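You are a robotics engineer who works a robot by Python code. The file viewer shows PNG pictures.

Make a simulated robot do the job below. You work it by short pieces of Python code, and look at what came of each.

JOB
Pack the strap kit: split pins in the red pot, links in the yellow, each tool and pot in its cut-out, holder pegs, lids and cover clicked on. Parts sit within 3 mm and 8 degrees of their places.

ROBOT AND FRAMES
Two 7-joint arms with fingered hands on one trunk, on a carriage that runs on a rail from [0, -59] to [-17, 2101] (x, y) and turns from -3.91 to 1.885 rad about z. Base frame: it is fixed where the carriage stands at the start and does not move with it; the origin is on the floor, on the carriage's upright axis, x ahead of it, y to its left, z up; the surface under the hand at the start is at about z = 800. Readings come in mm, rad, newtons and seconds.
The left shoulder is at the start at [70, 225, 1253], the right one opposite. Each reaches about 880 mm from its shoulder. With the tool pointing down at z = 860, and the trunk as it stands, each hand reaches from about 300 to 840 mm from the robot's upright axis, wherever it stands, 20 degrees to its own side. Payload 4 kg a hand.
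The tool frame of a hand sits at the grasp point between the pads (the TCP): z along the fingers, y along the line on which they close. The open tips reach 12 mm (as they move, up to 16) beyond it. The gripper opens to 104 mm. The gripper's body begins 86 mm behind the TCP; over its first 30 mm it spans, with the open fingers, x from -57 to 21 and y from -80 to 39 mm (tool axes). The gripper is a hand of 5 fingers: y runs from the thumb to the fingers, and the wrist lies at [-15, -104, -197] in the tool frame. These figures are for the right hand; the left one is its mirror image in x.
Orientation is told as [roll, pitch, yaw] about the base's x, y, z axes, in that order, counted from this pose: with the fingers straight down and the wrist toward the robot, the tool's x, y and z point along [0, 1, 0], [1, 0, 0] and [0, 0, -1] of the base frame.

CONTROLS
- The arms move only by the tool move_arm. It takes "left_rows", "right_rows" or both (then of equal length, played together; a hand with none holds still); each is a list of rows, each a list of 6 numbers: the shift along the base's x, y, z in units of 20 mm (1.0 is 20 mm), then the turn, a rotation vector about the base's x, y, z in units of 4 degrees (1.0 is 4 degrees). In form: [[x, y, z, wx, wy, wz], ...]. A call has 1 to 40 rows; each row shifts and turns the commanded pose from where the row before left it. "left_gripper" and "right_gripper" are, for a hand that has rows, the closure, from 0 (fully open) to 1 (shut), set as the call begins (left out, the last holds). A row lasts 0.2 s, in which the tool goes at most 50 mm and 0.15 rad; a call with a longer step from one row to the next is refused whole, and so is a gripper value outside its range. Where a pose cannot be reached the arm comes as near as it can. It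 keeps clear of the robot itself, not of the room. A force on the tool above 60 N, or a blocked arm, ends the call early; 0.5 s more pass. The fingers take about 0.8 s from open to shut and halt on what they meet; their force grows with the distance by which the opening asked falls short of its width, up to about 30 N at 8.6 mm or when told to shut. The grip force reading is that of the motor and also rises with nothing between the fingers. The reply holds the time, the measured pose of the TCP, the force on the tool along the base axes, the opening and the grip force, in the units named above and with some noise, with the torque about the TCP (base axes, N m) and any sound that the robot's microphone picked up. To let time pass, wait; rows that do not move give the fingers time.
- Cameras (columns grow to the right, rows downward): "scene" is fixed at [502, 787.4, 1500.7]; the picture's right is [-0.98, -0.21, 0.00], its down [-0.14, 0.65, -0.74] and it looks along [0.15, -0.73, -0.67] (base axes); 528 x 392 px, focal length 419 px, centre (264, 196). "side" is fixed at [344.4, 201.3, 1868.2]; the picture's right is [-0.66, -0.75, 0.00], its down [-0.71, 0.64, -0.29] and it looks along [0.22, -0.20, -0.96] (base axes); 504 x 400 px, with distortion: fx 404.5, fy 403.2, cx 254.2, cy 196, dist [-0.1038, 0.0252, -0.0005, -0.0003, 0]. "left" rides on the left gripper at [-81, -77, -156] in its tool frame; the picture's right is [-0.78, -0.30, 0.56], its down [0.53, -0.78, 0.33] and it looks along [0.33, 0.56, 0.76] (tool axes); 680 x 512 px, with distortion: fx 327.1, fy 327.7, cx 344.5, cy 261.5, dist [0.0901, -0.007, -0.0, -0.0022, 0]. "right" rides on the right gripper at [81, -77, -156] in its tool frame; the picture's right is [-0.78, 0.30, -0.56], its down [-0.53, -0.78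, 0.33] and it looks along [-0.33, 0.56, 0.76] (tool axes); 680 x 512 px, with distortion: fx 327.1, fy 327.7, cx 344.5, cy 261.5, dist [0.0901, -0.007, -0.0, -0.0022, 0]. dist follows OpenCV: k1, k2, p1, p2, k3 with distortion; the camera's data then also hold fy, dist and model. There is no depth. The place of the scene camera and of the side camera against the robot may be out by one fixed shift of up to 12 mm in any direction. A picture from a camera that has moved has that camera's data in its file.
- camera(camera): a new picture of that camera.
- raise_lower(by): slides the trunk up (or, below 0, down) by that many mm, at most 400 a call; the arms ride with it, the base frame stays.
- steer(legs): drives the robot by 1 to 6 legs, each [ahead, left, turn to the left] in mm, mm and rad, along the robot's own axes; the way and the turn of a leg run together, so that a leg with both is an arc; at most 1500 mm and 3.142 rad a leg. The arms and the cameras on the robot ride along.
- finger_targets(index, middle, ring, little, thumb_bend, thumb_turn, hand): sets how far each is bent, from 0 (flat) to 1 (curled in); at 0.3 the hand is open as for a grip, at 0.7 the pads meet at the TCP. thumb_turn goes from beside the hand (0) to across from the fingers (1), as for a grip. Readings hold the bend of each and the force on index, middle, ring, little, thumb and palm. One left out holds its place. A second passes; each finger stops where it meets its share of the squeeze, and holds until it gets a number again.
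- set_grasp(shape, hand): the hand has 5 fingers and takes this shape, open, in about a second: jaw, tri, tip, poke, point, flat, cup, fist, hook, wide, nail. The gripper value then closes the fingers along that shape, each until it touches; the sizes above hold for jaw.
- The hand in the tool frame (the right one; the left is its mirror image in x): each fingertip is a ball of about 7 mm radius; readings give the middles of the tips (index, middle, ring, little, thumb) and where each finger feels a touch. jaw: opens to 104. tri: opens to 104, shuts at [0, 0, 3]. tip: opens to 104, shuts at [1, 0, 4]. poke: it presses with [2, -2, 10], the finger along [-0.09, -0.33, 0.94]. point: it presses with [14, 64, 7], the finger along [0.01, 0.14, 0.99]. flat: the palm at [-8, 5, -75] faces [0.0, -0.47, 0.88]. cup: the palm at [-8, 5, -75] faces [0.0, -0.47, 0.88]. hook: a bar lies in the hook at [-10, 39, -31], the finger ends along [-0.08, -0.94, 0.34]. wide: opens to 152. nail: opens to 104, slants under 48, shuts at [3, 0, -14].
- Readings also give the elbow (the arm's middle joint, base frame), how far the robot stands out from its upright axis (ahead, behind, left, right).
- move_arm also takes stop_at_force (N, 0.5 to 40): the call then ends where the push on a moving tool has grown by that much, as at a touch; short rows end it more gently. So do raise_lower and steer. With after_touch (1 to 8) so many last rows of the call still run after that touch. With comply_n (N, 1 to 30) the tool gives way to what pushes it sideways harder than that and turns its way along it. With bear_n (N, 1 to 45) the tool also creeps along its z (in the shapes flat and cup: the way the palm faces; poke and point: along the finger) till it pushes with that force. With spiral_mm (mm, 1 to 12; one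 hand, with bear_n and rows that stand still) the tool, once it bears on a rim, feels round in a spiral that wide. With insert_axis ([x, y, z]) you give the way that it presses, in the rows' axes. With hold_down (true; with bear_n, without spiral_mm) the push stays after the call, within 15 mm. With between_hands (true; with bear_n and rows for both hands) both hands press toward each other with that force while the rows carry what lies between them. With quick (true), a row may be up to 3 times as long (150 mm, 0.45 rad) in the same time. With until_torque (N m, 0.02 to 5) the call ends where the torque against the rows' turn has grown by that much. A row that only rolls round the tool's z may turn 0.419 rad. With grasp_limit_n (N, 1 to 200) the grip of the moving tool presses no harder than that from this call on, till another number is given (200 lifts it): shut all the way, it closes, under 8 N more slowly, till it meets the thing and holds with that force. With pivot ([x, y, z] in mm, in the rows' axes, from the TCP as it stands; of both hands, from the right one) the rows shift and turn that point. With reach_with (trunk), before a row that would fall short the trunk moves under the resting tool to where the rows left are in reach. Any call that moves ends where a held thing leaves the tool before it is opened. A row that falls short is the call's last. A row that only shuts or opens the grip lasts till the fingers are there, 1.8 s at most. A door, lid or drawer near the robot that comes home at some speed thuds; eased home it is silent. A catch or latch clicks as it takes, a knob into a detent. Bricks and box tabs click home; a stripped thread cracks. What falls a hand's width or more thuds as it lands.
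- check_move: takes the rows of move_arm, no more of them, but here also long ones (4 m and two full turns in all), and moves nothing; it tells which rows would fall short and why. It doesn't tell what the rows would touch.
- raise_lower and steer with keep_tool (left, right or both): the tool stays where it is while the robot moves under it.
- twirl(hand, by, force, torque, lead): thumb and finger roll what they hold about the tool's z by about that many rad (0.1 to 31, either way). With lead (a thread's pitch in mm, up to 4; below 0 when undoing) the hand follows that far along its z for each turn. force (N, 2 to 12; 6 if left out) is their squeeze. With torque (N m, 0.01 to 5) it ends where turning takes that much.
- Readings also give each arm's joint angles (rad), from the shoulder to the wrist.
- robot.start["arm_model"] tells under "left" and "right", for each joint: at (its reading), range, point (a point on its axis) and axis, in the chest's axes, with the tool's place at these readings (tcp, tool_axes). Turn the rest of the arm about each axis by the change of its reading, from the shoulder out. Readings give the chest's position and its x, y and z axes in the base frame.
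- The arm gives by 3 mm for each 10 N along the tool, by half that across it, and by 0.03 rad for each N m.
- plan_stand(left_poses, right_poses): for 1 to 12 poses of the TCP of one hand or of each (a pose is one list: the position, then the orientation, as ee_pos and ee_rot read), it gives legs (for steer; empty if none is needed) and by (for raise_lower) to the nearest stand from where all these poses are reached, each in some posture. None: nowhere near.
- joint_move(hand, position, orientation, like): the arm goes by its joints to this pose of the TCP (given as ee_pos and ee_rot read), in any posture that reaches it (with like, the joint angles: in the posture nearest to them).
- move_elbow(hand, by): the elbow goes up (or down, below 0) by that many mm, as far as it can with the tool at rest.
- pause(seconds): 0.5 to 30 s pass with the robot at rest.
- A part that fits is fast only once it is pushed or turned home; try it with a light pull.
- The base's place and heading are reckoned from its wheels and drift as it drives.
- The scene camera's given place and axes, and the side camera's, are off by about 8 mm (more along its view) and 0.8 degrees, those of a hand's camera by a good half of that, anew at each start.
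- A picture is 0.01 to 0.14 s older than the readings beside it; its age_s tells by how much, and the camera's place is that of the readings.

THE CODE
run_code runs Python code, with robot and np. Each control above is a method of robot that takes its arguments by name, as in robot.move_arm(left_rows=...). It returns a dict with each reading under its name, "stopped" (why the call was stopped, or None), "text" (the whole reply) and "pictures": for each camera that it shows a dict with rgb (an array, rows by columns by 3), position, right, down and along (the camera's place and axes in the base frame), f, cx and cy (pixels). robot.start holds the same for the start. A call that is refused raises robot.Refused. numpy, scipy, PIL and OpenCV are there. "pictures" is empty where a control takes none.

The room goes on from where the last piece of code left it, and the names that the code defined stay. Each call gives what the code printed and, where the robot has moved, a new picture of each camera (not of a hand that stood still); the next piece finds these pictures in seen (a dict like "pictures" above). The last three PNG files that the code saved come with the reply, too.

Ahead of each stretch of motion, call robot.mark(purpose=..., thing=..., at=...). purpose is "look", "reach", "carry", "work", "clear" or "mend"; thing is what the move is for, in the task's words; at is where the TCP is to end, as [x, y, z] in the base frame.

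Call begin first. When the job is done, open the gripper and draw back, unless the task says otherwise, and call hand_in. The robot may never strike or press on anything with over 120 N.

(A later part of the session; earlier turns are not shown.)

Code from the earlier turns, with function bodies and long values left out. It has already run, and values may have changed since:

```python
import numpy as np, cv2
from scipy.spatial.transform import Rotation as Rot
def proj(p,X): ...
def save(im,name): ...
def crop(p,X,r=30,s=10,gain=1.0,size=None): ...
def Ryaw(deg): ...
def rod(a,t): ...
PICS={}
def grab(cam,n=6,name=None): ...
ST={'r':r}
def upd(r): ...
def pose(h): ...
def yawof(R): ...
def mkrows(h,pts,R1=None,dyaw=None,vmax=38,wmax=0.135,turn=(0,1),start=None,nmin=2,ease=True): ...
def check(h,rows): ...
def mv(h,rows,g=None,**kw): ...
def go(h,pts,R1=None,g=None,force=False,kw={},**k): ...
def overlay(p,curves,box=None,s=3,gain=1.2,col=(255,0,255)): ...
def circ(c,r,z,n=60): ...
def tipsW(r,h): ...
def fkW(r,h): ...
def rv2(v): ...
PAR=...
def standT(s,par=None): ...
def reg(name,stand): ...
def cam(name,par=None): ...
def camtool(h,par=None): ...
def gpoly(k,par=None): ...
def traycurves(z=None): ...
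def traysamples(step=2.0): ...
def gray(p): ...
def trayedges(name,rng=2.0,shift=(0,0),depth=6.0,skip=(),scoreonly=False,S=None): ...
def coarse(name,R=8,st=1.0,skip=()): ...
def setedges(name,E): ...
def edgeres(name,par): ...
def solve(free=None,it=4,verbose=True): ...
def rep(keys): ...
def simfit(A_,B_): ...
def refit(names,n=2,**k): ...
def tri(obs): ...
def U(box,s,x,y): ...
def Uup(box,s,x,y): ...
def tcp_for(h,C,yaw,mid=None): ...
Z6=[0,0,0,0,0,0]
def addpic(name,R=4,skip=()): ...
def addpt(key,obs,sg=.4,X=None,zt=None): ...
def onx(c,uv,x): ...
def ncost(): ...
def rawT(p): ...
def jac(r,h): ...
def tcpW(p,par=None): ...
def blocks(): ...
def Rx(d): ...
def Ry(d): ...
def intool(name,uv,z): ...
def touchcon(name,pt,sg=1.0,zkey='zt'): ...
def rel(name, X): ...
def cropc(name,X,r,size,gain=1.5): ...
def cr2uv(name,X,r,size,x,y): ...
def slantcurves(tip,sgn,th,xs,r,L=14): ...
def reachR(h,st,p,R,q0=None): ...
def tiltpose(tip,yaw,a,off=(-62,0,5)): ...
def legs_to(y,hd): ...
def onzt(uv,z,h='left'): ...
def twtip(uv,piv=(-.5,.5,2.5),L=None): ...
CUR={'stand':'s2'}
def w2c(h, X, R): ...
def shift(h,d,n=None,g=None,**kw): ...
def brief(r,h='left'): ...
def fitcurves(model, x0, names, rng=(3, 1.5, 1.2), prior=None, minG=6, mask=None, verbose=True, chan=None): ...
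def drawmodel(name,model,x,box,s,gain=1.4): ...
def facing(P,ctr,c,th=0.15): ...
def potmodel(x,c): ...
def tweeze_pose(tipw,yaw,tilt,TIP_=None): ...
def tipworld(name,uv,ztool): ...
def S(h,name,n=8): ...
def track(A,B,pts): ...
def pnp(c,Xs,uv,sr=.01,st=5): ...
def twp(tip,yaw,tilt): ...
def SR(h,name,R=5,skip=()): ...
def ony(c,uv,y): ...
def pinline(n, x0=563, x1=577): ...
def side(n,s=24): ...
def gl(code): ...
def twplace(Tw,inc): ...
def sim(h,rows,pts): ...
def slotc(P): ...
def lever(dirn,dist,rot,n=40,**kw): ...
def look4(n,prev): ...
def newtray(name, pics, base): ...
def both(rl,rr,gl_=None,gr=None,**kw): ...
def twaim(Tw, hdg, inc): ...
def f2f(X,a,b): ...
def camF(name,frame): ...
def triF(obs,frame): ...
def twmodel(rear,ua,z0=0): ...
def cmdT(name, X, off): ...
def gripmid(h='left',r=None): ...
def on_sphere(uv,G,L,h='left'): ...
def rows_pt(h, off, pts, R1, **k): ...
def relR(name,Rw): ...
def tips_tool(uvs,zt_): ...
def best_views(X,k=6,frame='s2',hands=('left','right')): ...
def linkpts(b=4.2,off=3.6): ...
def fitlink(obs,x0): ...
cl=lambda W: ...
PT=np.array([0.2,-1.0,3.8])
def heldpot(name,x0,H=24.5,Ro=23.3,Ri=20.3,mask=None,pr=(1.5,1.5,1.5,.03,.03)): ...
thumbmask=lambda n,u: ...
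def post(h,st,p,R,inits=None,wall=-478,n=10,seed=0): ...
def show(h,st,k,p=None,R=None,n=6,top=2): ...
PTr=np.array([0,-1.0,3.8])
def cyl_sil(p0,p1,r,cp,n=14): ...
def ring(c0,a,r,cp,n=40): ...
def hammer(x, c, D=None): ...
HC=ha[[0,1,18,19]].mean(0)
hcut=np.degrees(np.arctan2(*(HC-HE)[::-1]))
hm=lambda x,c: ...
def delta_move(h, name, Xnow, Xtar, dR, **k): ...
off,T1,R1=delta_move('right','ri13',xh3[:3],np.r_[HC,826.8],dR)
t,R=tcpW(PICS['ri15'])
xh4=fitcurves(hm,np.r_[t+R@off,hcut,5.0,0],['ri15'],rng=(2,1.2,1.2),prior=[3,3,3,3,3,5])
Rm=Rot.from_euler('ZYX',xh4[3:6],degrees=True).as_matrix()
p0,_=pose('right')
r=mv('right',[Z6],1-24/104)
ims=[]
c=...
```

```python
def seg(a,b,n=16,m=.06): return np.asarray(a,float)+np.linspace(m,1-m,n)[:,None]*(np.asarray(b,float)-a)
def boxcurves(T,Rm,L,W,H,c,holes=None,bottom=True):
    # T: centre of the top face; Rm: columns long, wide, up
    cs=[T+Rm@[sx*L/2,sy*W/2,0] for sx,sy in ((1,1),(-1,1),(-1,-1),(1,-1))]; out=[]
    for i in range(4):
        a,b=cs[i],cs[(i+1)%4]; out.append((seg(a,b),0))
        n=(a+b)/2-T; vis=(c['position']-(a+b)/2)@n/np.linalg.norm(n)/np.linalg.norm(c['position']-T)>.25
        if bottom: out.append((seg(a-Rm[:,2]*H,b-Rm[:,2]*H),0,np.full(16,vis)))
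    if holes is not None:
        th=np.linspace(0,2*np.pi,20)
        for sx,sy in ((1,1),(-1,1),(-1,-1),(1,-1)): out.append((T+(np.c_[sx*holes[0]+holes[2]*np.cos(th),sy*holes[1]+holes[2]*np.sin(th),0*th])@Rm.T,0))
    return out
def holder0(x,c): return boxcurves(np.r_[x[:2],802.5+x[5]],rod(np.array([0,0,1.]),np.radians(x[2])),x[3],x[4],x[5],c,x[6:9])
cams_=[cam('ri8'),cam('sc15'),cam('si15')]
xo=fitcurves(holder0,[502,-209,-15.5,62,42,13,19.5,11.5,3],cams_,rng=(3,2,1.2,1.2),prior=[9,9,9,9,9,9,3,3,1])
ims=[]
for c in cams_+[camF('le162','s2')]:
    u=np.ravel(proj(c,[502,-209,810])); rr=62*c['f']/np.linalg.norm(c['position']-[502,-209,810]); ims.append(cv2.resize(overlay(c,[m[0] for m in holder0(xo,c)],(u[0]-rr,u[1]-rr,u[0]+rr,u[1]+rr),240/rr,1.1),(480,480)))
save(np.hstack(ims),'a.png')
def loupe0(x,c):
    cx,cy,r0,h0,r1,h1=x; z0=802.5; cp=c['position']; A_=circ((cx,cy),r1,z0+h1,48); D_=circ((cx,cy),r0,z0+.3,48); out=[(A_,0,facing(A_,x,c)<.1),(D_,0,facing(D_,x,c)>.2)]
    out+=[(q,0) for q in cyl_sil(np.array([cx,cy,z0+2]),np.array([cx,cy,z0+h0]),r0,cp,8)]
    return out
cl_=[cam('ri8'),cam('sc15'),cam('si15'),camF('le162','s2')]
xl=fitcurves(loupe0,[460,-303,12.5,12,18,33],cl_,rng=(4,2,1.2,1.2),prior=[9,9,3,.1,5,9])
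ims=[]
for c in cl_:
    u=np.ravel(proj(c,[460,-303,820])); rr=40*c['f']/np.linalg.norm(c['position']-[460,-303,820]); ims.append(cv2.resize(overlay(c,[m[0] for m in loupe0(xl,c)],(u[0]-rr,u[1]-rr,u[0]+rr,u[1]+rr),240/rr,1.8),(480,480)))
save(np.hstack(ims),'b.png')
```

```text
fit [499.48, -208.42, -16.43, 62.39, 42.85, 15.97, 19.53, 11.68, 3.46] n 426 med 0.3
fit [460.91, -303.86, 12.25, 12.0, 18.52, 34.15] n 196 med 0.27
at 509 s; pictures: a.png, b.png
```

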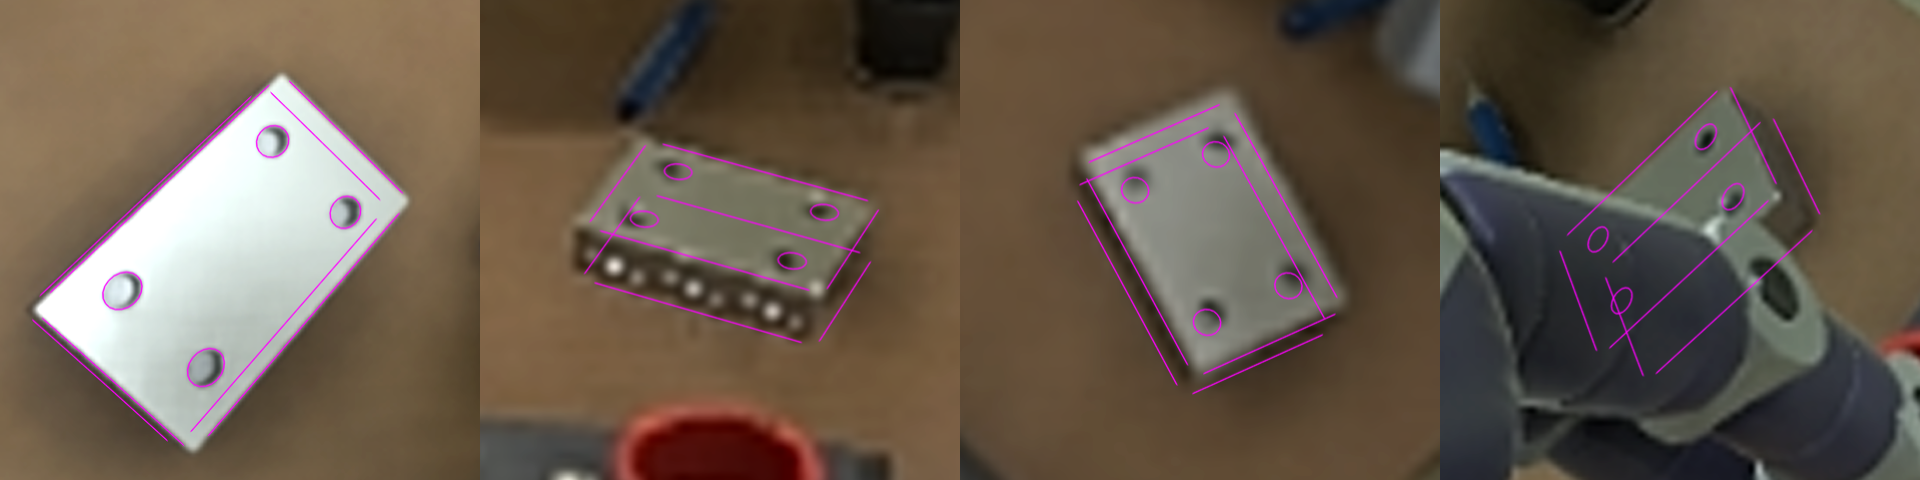

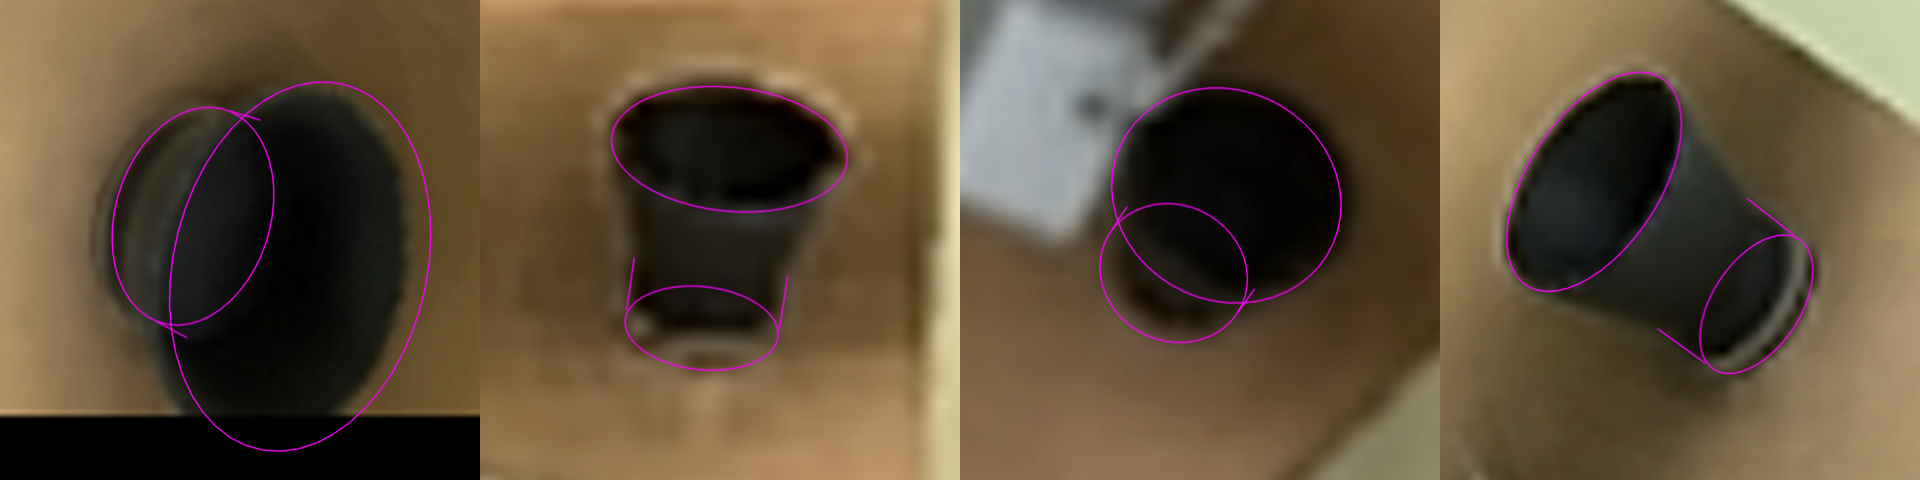

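```python
p0,Rs=pose('right')
r=go('right',[p0+[0,0,50],p0+[20,-15,75],p0+[50,-40,75]],Ryaw(35),vmax=40,turn=(.25,1)); brief(r,'right')
robot.mark(purpose='reach',thing='holder',at=[499,-211,817])
def arc_to(y,hd):
    c=ST['r']['chest position']; ax=np.array(ST['r']['chest axes'][0]); h0=np.arctan2(ax[1],ax[0]); dy=y-c[1]; dx=-dy*17/2160; hm_=(h0+hd)/2
    return [[float(dx*np.cos(hm_)+dy*np.sin(hm_)),float(-dx*np.sin(hm_)+dy*np.cos(hm_)),float(hd-h0)]]
r=upd(robot.steer(legs=arc_to(215,.25))); print(r['t'],r['stopped'],r['robot x, y, heading'],r['right_ee_pos'],r['right_ee_rot'],r['right_elbow'],r['right_joint angles'],r['left_ee_pos'],r['text'][-120:])
```

```text
511.4 stop None | pos [610.3, -99.0, 903.8] w 24.3 g 0.0 ff [0.0, 0.0, 0.0] dist 39.5 tips [8.2, 18.8, 4.1] [0.2, -19.9, 3.1] F [0.2, 0.0, -0.1] touch None {}
513.1 None [0.8, 213.7, 0.247] [473.2, -224.8, 902.9] [0.001, -0.001, 0.19] [61.3, -284.5, 1033.4] [-0.764, 0.888, 0.927, 2.039, 1.185, -1.161, -0.045] [296.2, 612.3, 960.8] est position: [-0.0, 211.6, 1187.7]
chest axes: [[0.9693, 0.246, 0.0], [-0.246, 0.9693, 0.0005], [0.0002, -0.0005, 1.0]]
at 513 s; pictures: scene, right, left, side
```

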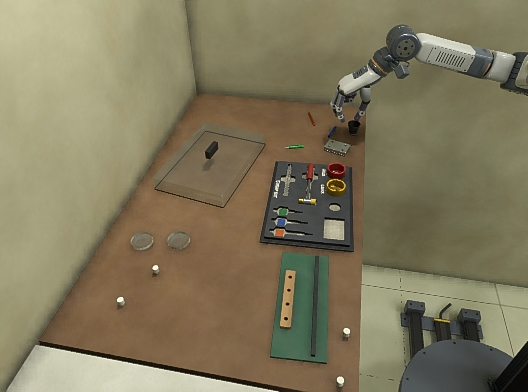

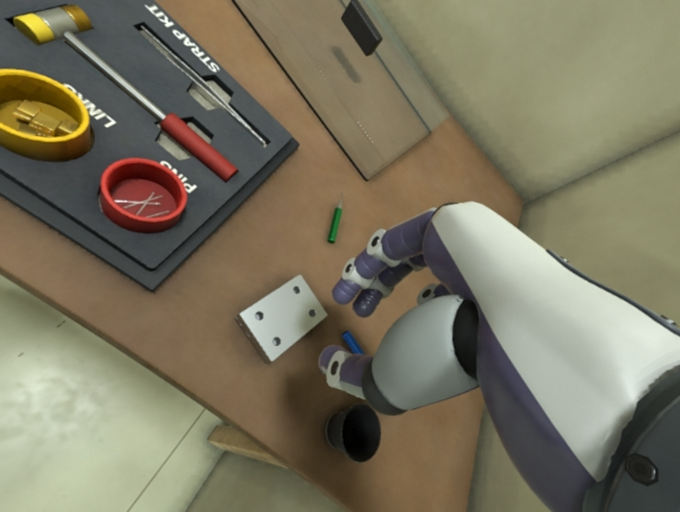

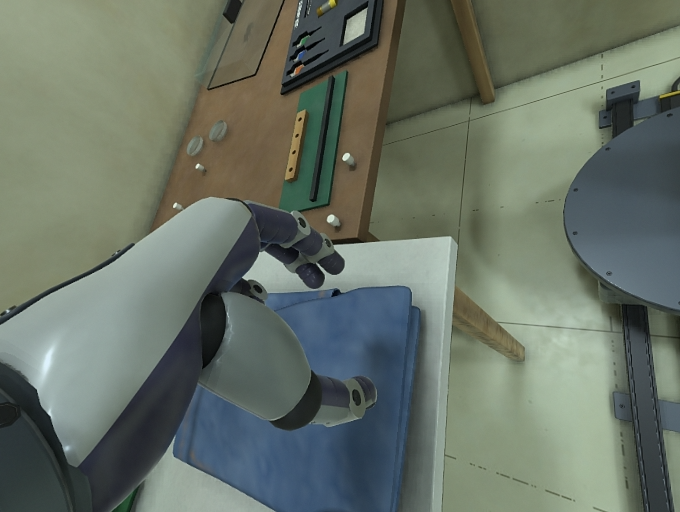

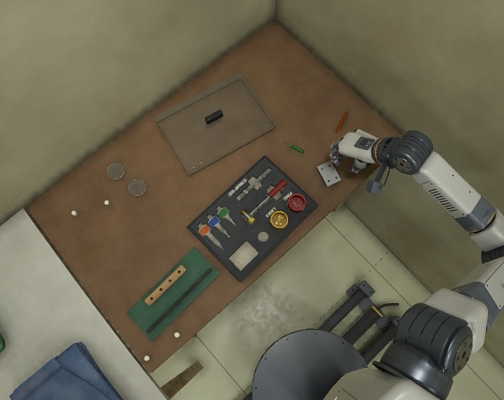

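```python
import inspect
print(ST['r']['text'] if 'text' in ST['r'] else ST['r'])
c=cam('ri16'); 
save(overlay(c,[],s=1.5),'a.png')
save(overlay(cam('si16'),[],s=2),'b.png')
save(overlay(cam('sc16'),[],s=2),'c.png')
```

```text
t: 513.1
left_ee_pos: [296.2, 612.3, 960.8]
left_ee_rot: [0.0, 0.001, -0.994]
left_ft_force: [0.3, 0.4, 0.1]
left_moment: [0.05, 0.0, 0.0]
left_gripper_width: 62.7
left_grasp_force: 0.0
left_shape: tri
left_bend: [0.46, 0.46, 0.95, 0.96, 0.46, 1.0]
left_finger forces: [0.0, 0.0, 0.1, 0.0, 0.1, 0.1]
left_fingertips: [[-9.1, 39.0, 4.4], [9.1, 37.4, 3.9], [25.4, -7.6, -56.0], [35.7, -8.1, -62.0], [-0.3, -39.2, 3.7]]
left_joint angles: [1.258, 1.587, -1.356, 2.124, -1.145, 1.019, 2.285]
left_elbow: [-60.3, 781.4, 1186.8]
right_ee_pos: [473.2, -224.8, 902.9]
right_ee_rot: [0.001, -0.001, 0.19]
right_ft_force: [0.8, 0.1, 0.3]
right_moment: [-0.01, -0.02, -0.03]
right_gripper_width: 24.3
right_grasp_force: 0.2
right_shape: tri
right_bend: [0.61, 0.61, 0.95, 0.96, 0.61, 1.0]
right_finger forces: [0.0, 0.0, 0.0, 0.1, 0.0, 0.0]
right_fingertips: [[8.2, 18.8, 4.1], [-7.8, 18.6, 3.5], [-24.9, -7.6, -56.6], [-35.4, -7.6, -62.4], [0.2, -19.9, 3.1]]
right_joint angles: [-0.764, 0.888, 0.927, 2.039, 1.185, -1.161, -0.045]
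right_elbow: [61.3, -284.5, 1033.4]
trunk travel left (down, up): [-682.0, 258.0]
robot x, y, heading: [0.8, 213.7, 0.247]
stands out: [624.0, 240.0, 2078.0, 605.0]
chest position: [-0.0, 211.6, 1187.7]
chest axes: [[0.9693, 0.246, 0.0], [-0.246, 0.9693, 0.0005], [0.0002, -0.0005, 1.0]]
at 513 s; pictures: a.png, b.png, c.png
```

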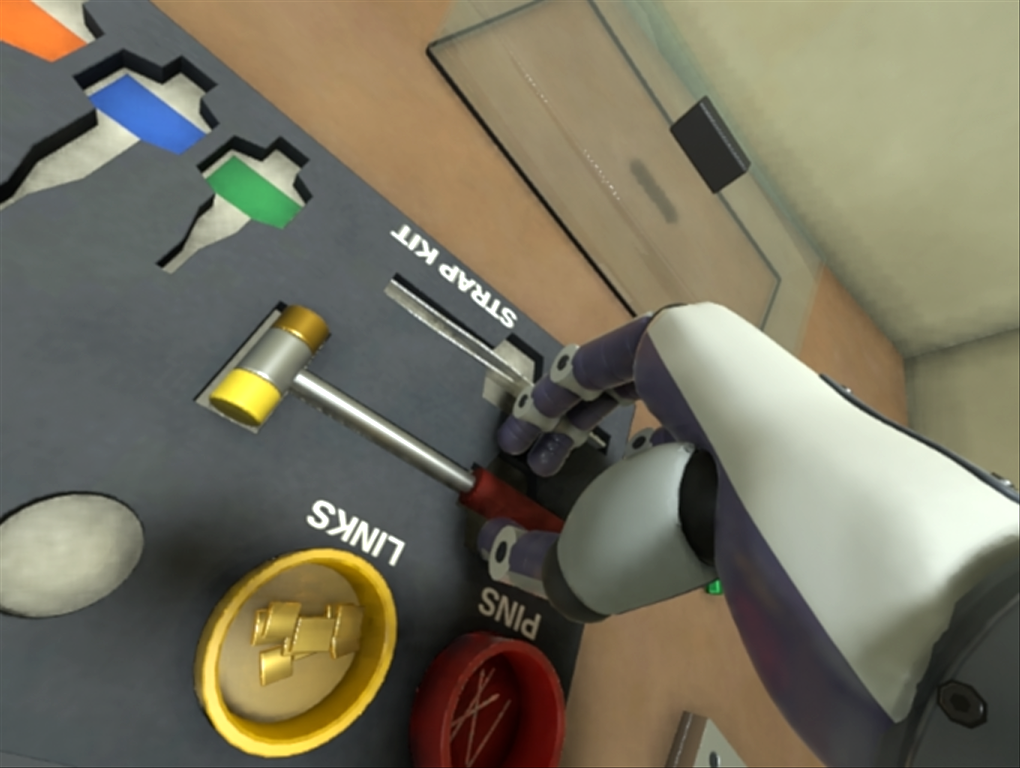

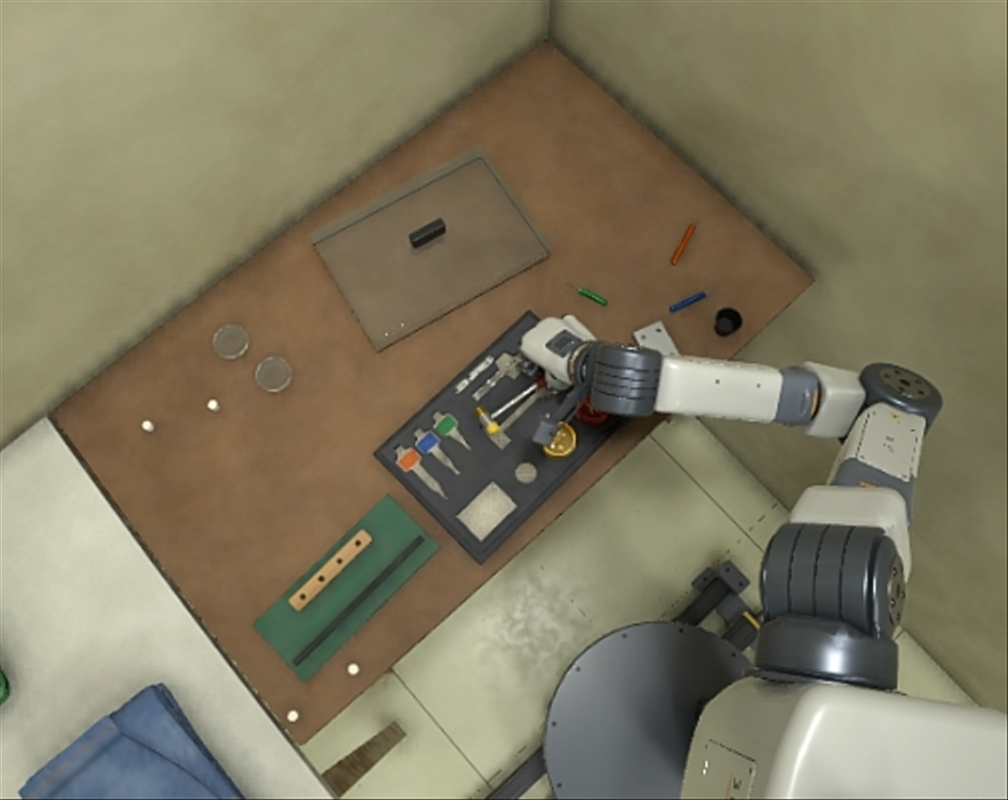

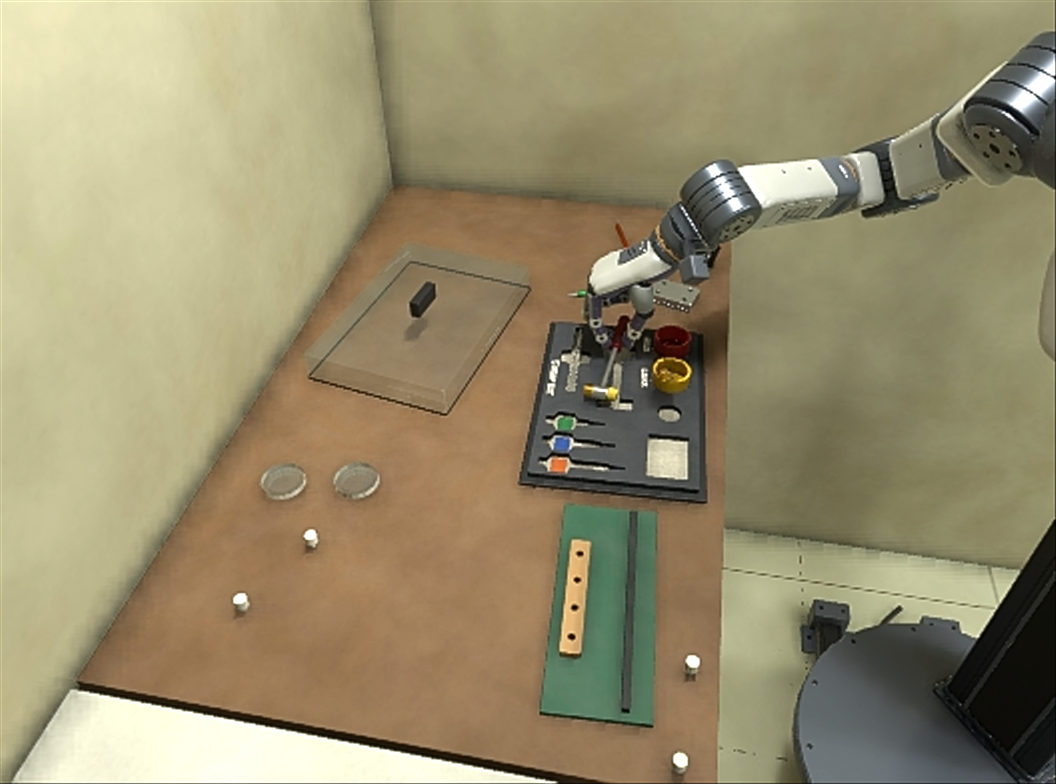

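```python
CUR['stand']='s2'
S('right','ri17')
grab('side',6,'si17'); reg('si17','s2'); grab('scene',6,'sc17'); reg('sc17','s2')
c=cam('ri17')
cur=[m[0] for m in holder0(xo,c)]+traycurves()
save(overlay(c,[m[0] for m in holder0(xo,c)],s=1.5),'a.png')
save(overlay(cam('si17'),[],s=2),'b.png')
save(overlay(cam('sc17'),[],s=2),'c.png')
```

```text
at 513 s; pictures: a.png, b.png, c.png
```

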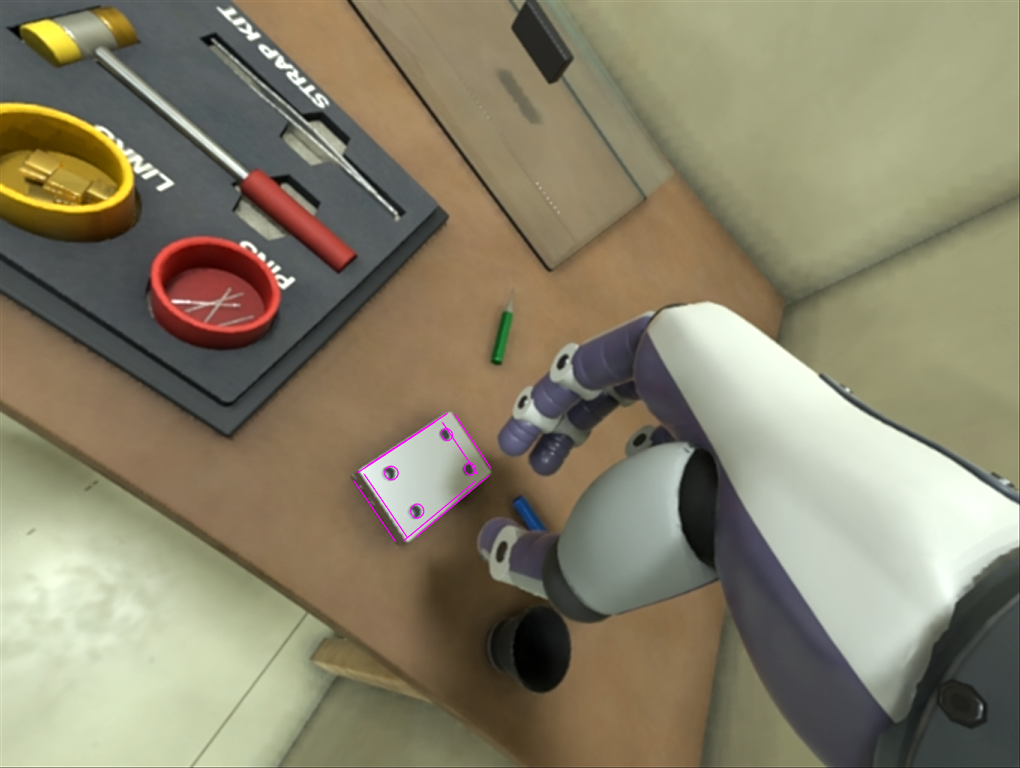

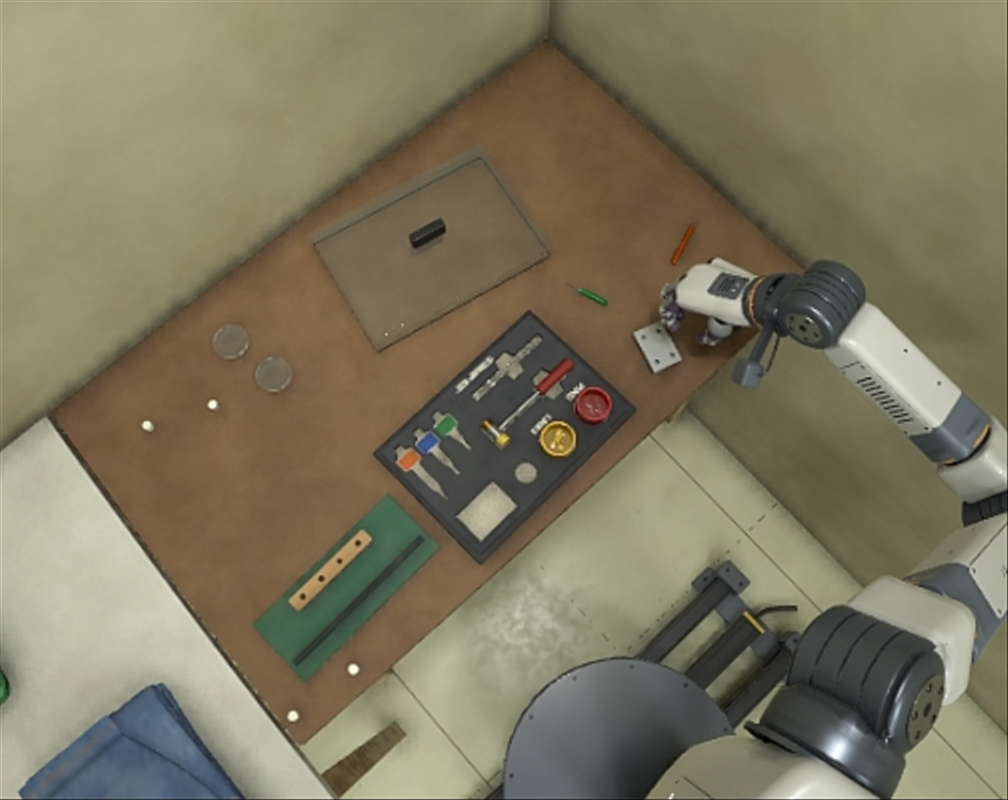

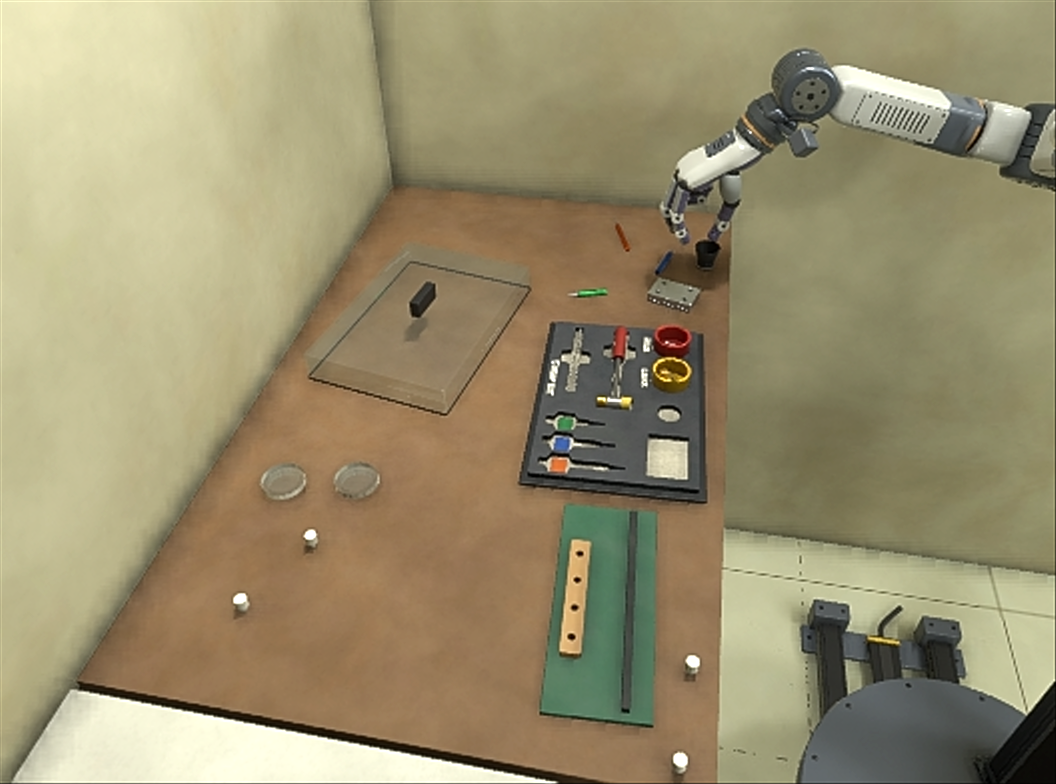

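```python
print(PT,PTr)
x=fitcurves(holder0,xo,['ri17'],prior=[3,3,3,.5,.5,.3,.3,.3,.2]); xo17=x
save(overlay(cam('ri17'),[m[0] for m in holder0(x,cam('ri17'))],box=(220,260,350,380),s=7),'a.png')
G=np.r_[x[:2],802.5+12]; R1=Ryaw(x[2]+90)
t,R=tcpW(PICS['ri17']); print(t,yawof(R))
P=rel('ri17',G-R1@PTr); print(P)
rows=mkrows('right',[P+[0,0,22]],relR('ri17',R1)); print(len(rows),check('right',rows))
o=sim('right',rows,[np.zeros(3)]); print(o)
```

```text
[ 0.2 -1.   3.8] [ 0.  -1.   3.8]
fit [499.37, -208.08, -16.52, 63.1, 43.32, 13.74, 19.81, 11.86, 3.21] n 159 med 0.1
[ 476.1269224  -221.58326454  904.87613434] 11.052079317089651
[ 496.74740372 -210.36598964  816.32386566]
10 every row is in reach
right fingertips at the last pose, as now bent (base frame): [[495.0, -190.0, 834.0], [511.0, -194.0, 834.0], [519.0, -224.0, 895.0], [530.0, -228.0, 901.0], [492.0, -229.0, 836.0]]
[[[ 474.44662726 -224.03584651  899.48126348]]

 [[ 476.93988177 -222.50753953  892.64379043]]

 [[ 479.71016456 -220.80942067  885.04659815]]

 [[ 482.48044735 -219.1113018   877.44940588]]

 [[ 485.25073014 -217.41318293  869.8522136 ]]

 [[ 488.02101293 -215.71506407  862.25502133]]

 [[ 490.79129572 -214.0169452   854.65782905]]

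 [[ 493.56157852 -212.31882634  847.06063678]]

 [[ 495.77780475 -210.96033124  840.98288296]]

 [[ 496.74740372 -210.36598964  838.32386566]]]
at 513 s; pictures: scene, side, a.png
```

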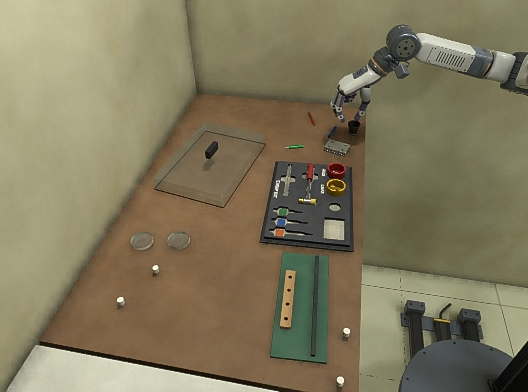

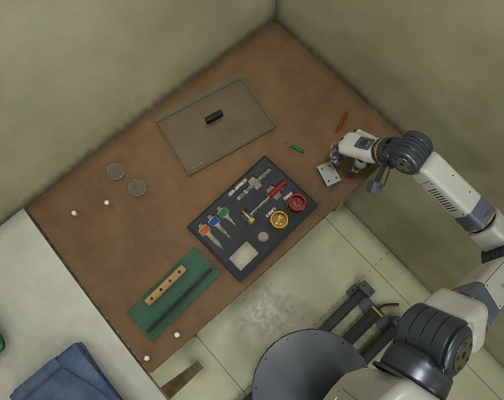

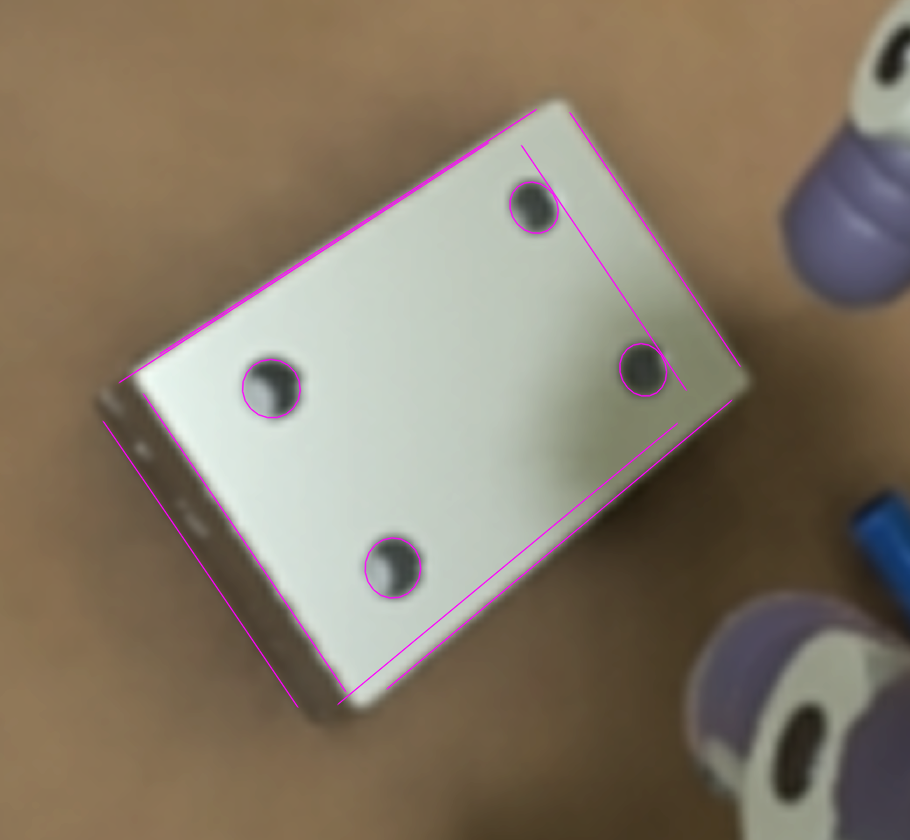

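```python
robot.mark(purpose='reach',thing='holder',at=[float(v) for v in P])
rows=mkrows('right',[P+[0,0,16]],relR('ri17',R1))
r=mv('right',rows,1-62/104,grasp_limit_n=10,stop_at_force=None) if False else mv('right',rows,1-62/104,grasp_limit_n=10)
brief(r,'right'); print(r['right_elbow'],r['right_joint angles'],r['chest position'])
S('right','ri18')
x=fitcurves(holder0,xo17,['ri18'],prior=[3,3,3,.3,.3,.5,.2,.2,.2]); xo18=x
save(overlay(cam('ri18'),[m[0] for m in holder0(x,cam('ri18'))],box=(240,220,480,440),s=4),'a.png')
```

```text
515.4 stop None | pos [497.7, -211.4, 832.8] w 61.2 g 0.0 ff [0.1, 0.1, 0.0] dist 77.6 tips [7.2, 38.3, 4.3] [0.5, -39.0, 3.2] F [-0.1, -0.5, 0.7] touch None {}
[163.0, -303.4, 1065.4] [-0.449, 1.168, 0.414, 1.508, 1.834, -1.306, -1.361] [-2.7, 213.2, 1185.7]
fit [499.66, -208.56, -16.34, 63.2, 43.33, 13.31, 19.81, 11.87, 3.21] n 171 med 0.11
at 515 s; pictures: scene, right, side, a.png
```

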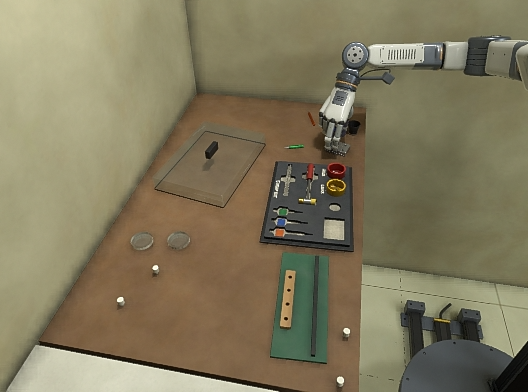

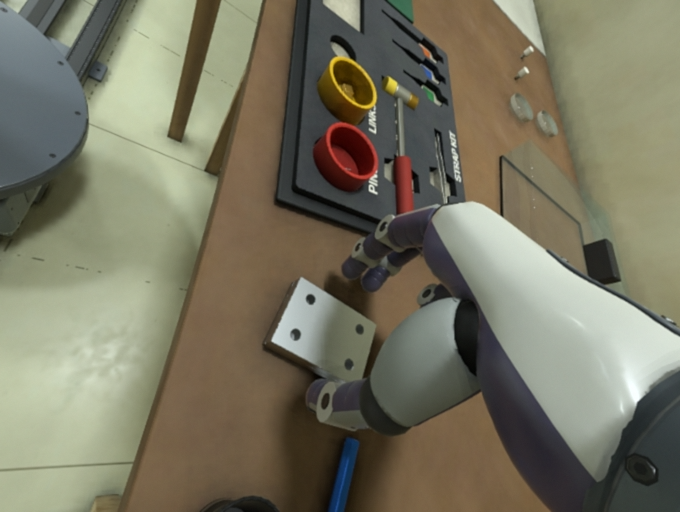

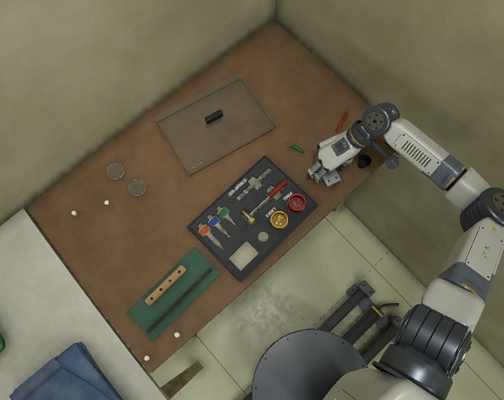

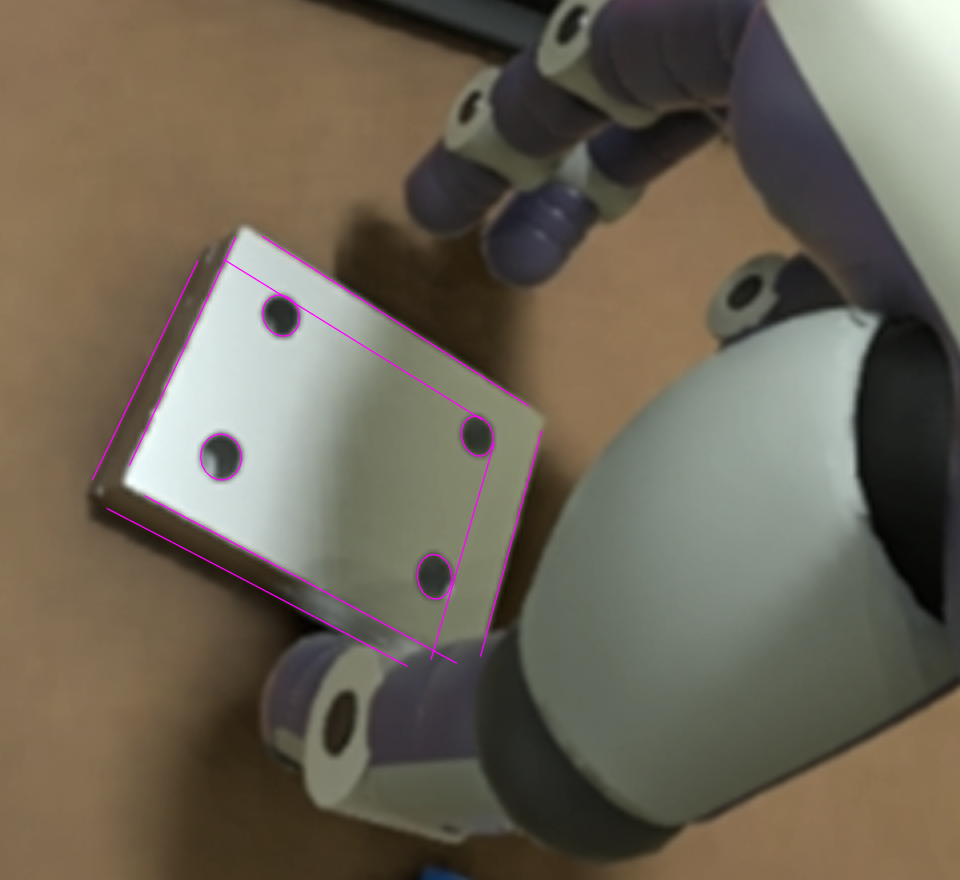

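```python
G=np.r_[xo18[:2],802.5+10.5]; R1=Ryaw(xo18[2]+90)
P=rel('ri18',G-R1@PTr); print(P,pose('right')[0])
rows=mkrows('right',[P],relR('ri18',R1),vmax=9)
r=mv('right',rows,stop_at_force=3); brief(r,'right')
if not r['stopped']:
    r=mv('right',[Z6]*4,1.0,grasp_limit_n=10); brief(r,'right'); print(r['right_finger forces'])
```

```text
[ 497.61537641 -210.56317122  814.97306033] [ 497.7 -211.4  832.8]
516.7 stop None | pos [498.2, -209.1, 814.3] w 61.2 g 0.1 ff [0.0, 0.0, 0.0] dist 77.6 tips [7.2, 38.3, 4.3] [0.5, -39.0, 3.2] F [1.1, 0.6, -0.7] touch None {}
518.8 stop None | pos [498.0, -209.1, 814.4] w 39.1 g 9.7 ff [5.0, 4.9, 9.9] dist 54.5 tips [7.5, 26.2, 3.9] [-0.5, -27.7, 2.3] F [-0.06, -0.17, -0.12] touch [[8.9, 21.4, 4.2], [-8.9, 20.9, 3.6], None, None, [0.2, -22.9, 2.8]] {}
[5.0, 4.9, 0.1, 0.0, 9.9, 0.1]
at 519 s; pictures: scene, right, side
```

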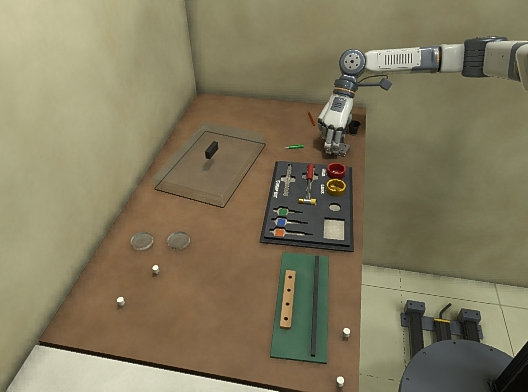

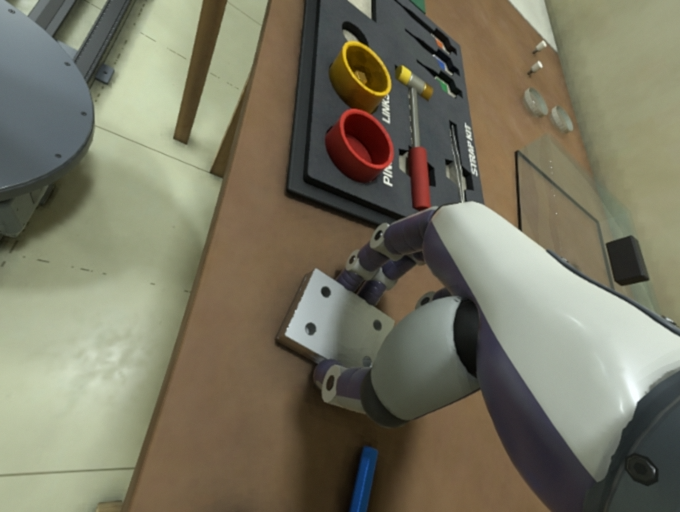

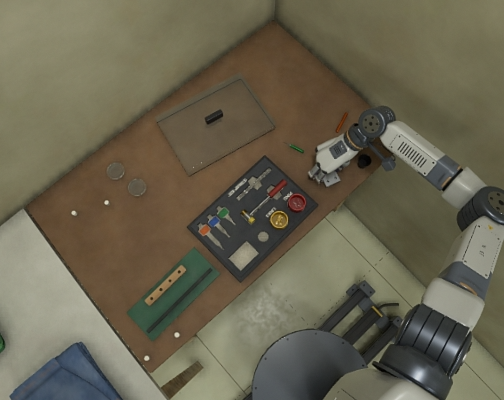

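```python
S('right','ri19')
x=fitcurves(holder0,xo18,['ri19'],prior=[3,3,3,.1,.1,.3,.1,.1,.1],mask=lambda n,u: not(u[0]>312 and u[1]>355 or u[0]>362 and u[1]>335)); xo19=x
hc=gpoly('ho').mean(0); print(hc)
Ct=f2f(np.r_[hc,822.5],'T2','s2'); Ra,_=standT('T2'); Rb,_=standT('s2')
ax=1.87+np.degrees(PAR['s2'][2]-PAR['T2'][2]); print(Ct,ax,PAR['s2'],PAR['T2'])
dR=rod(np.array([0,0,1.]),np.radians(ax-90-x[2]))
off,T1,R1=delta_move('right','ri19',np.r_[x[:2],802.5],Ct,dR); print(off,T1,yawof(R1))
p0=pose('right')[0]+pose('right')[1]@off
rows=rows_pt('right',off,[p0+[0,0,58],np.r_[T1[:2],p0[2]+58],T1],R1,turn=(.1,.85))
print(len(rows),check('right',rows)); print(sim('right',rows,[off])[:,0].round().tolist())
```

```text
fit [500.44, -206.0, -16.75, 63.18, 43.18, 13.27, 19.81, 11.86, 3.2] n 122 med 0.09
[491.09715109 114.45732548]
[484.05745134 117.00793724 822.5       ] 3.399886292984406 [0.51840859 0.14055686 0.00112705] [ 7.5471253  10.50210229 -0.0255745 ]
[ 0.37488878 -0.40695368 13.95832253] [481.39183677 113.58749881 820.44733655] 3.6648365361857387
13 every row is in reach
right fingertips at the last pose, as now bent (base frame): [[507.0, 123.0, 831.0], [508.0, 106.0, 831.0], [476.0, 87.0, 898.0], [476.0, 76.0, 903.0], [453.0, 111.0, 832.0]]
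[[497.0, -209.0, 818.0], [497.0, -199.0, 847.0], [495.0, -168.0, 857.0], [494.0, -136.0, 858.0], [492.0, -103.0, 858.0], [491.0, -70.0, 858.0], [489.0, -38.0, 858.0], [487.0, -5.0, 858.0], [486.0, 27.0, 858.0], [484.0, 60.0, 858.0], [482.0, 94.0, 854.0], [481.0, 114.0, 834.0], [481.0, 114.0, 820.0]]
at 519 s; pictures: scene, side
```

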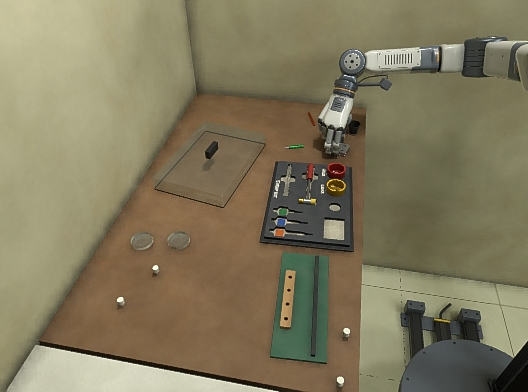

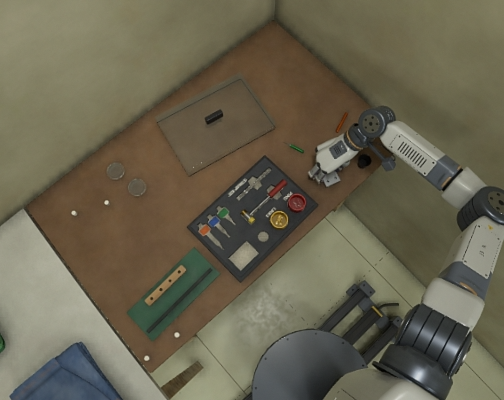

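```python
robot.mark(purpose='carry',thing='holder',at=[481.4,113.6,829.0])
r=mv('right',rows); brief(r,'right'); print(r['right_elbow'],r['right_joint angles'])
CUR['stand']='T2'
SR('right','ri20',skip=('ye','re','tw','ha'))
def heldbox(name,off,Rrel,mask=None,dims=(63.2,43.3,13.3)):
    t,R=tcpW(PICS[name])
    def model(x,c):
        Rm=R@rv2(x[3:6])@Rrel; B=t+R@(off+x[:3]); return boxcurves(B+Rm[:,2]*dims[2],Rm,*dims,c,(19.81,11.86,3.2))
    x=fitcurves(model,np.zeros(6),[name],prior=[1.5,1.5,1,.03,.03,.06],mask=mask)
    return x,t+R@(off+x[:3]),R@rv2(x[3:6])@Rrel,[m[0] for m in model(x,cam(name))]
t,R=tcpW(PICS['ri19']); Rrel=R.T@rod(np.array([0,0,1.]),np.radians(xo19[2])); offH=off.copy()
mk=lambda n,u: not(u[0]>312 and u[1]>355 or u[0]>362 and u[1]>335)
x,B,Rm,cv=heldbox('ri20',offH,Rrel,mk); print(B,np.degrees(np.arctan2(Rm[1,0],Rm[0,0])),Rm[:,2])
save(overlay(cam('ri20'),cv+traycurves(),box=(200,180,480,440),s=3.6),'a.png')
```

```text
521.7 stop None | pos [481.4, 114.2, 837.5] w 37.8 g 10.5 ff [4.3, 4.5, 9.0] dist 54.5 tips [8.4, 24.6, 3.7] [0.2, -29.3, 3.2] F [0.4, 0.0, -0.5] touch [[8.2, 19.4, 4.4], [-8.2, 19.7, 3.7], None, None, [-0.1, -23.8, 2.6]] {}
[234.8, -182.4, 926.7] [0.18, 0.702, -0.531, 2.288, 0.209, -1.587, 0.956]
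ri20 coarse [14.7 -2.   2. ] 106
ri20 coarse [17.4 -0.5  0. ] 105
ri20 [ 0.0776 -1.2782  1.4225 -0.006  -0.0017 -0.0016]
fit [-0.67, -0.64, 0.77, 0.0, -0.01, -0.01] n 121 med 0.11
[489.44380145 112.68351849 825.9560892 ] -87.49678327395512 [-0.00494326  0.00181638  0.99998613]
at 522 s; pictures: scene, right, side, a.png
```

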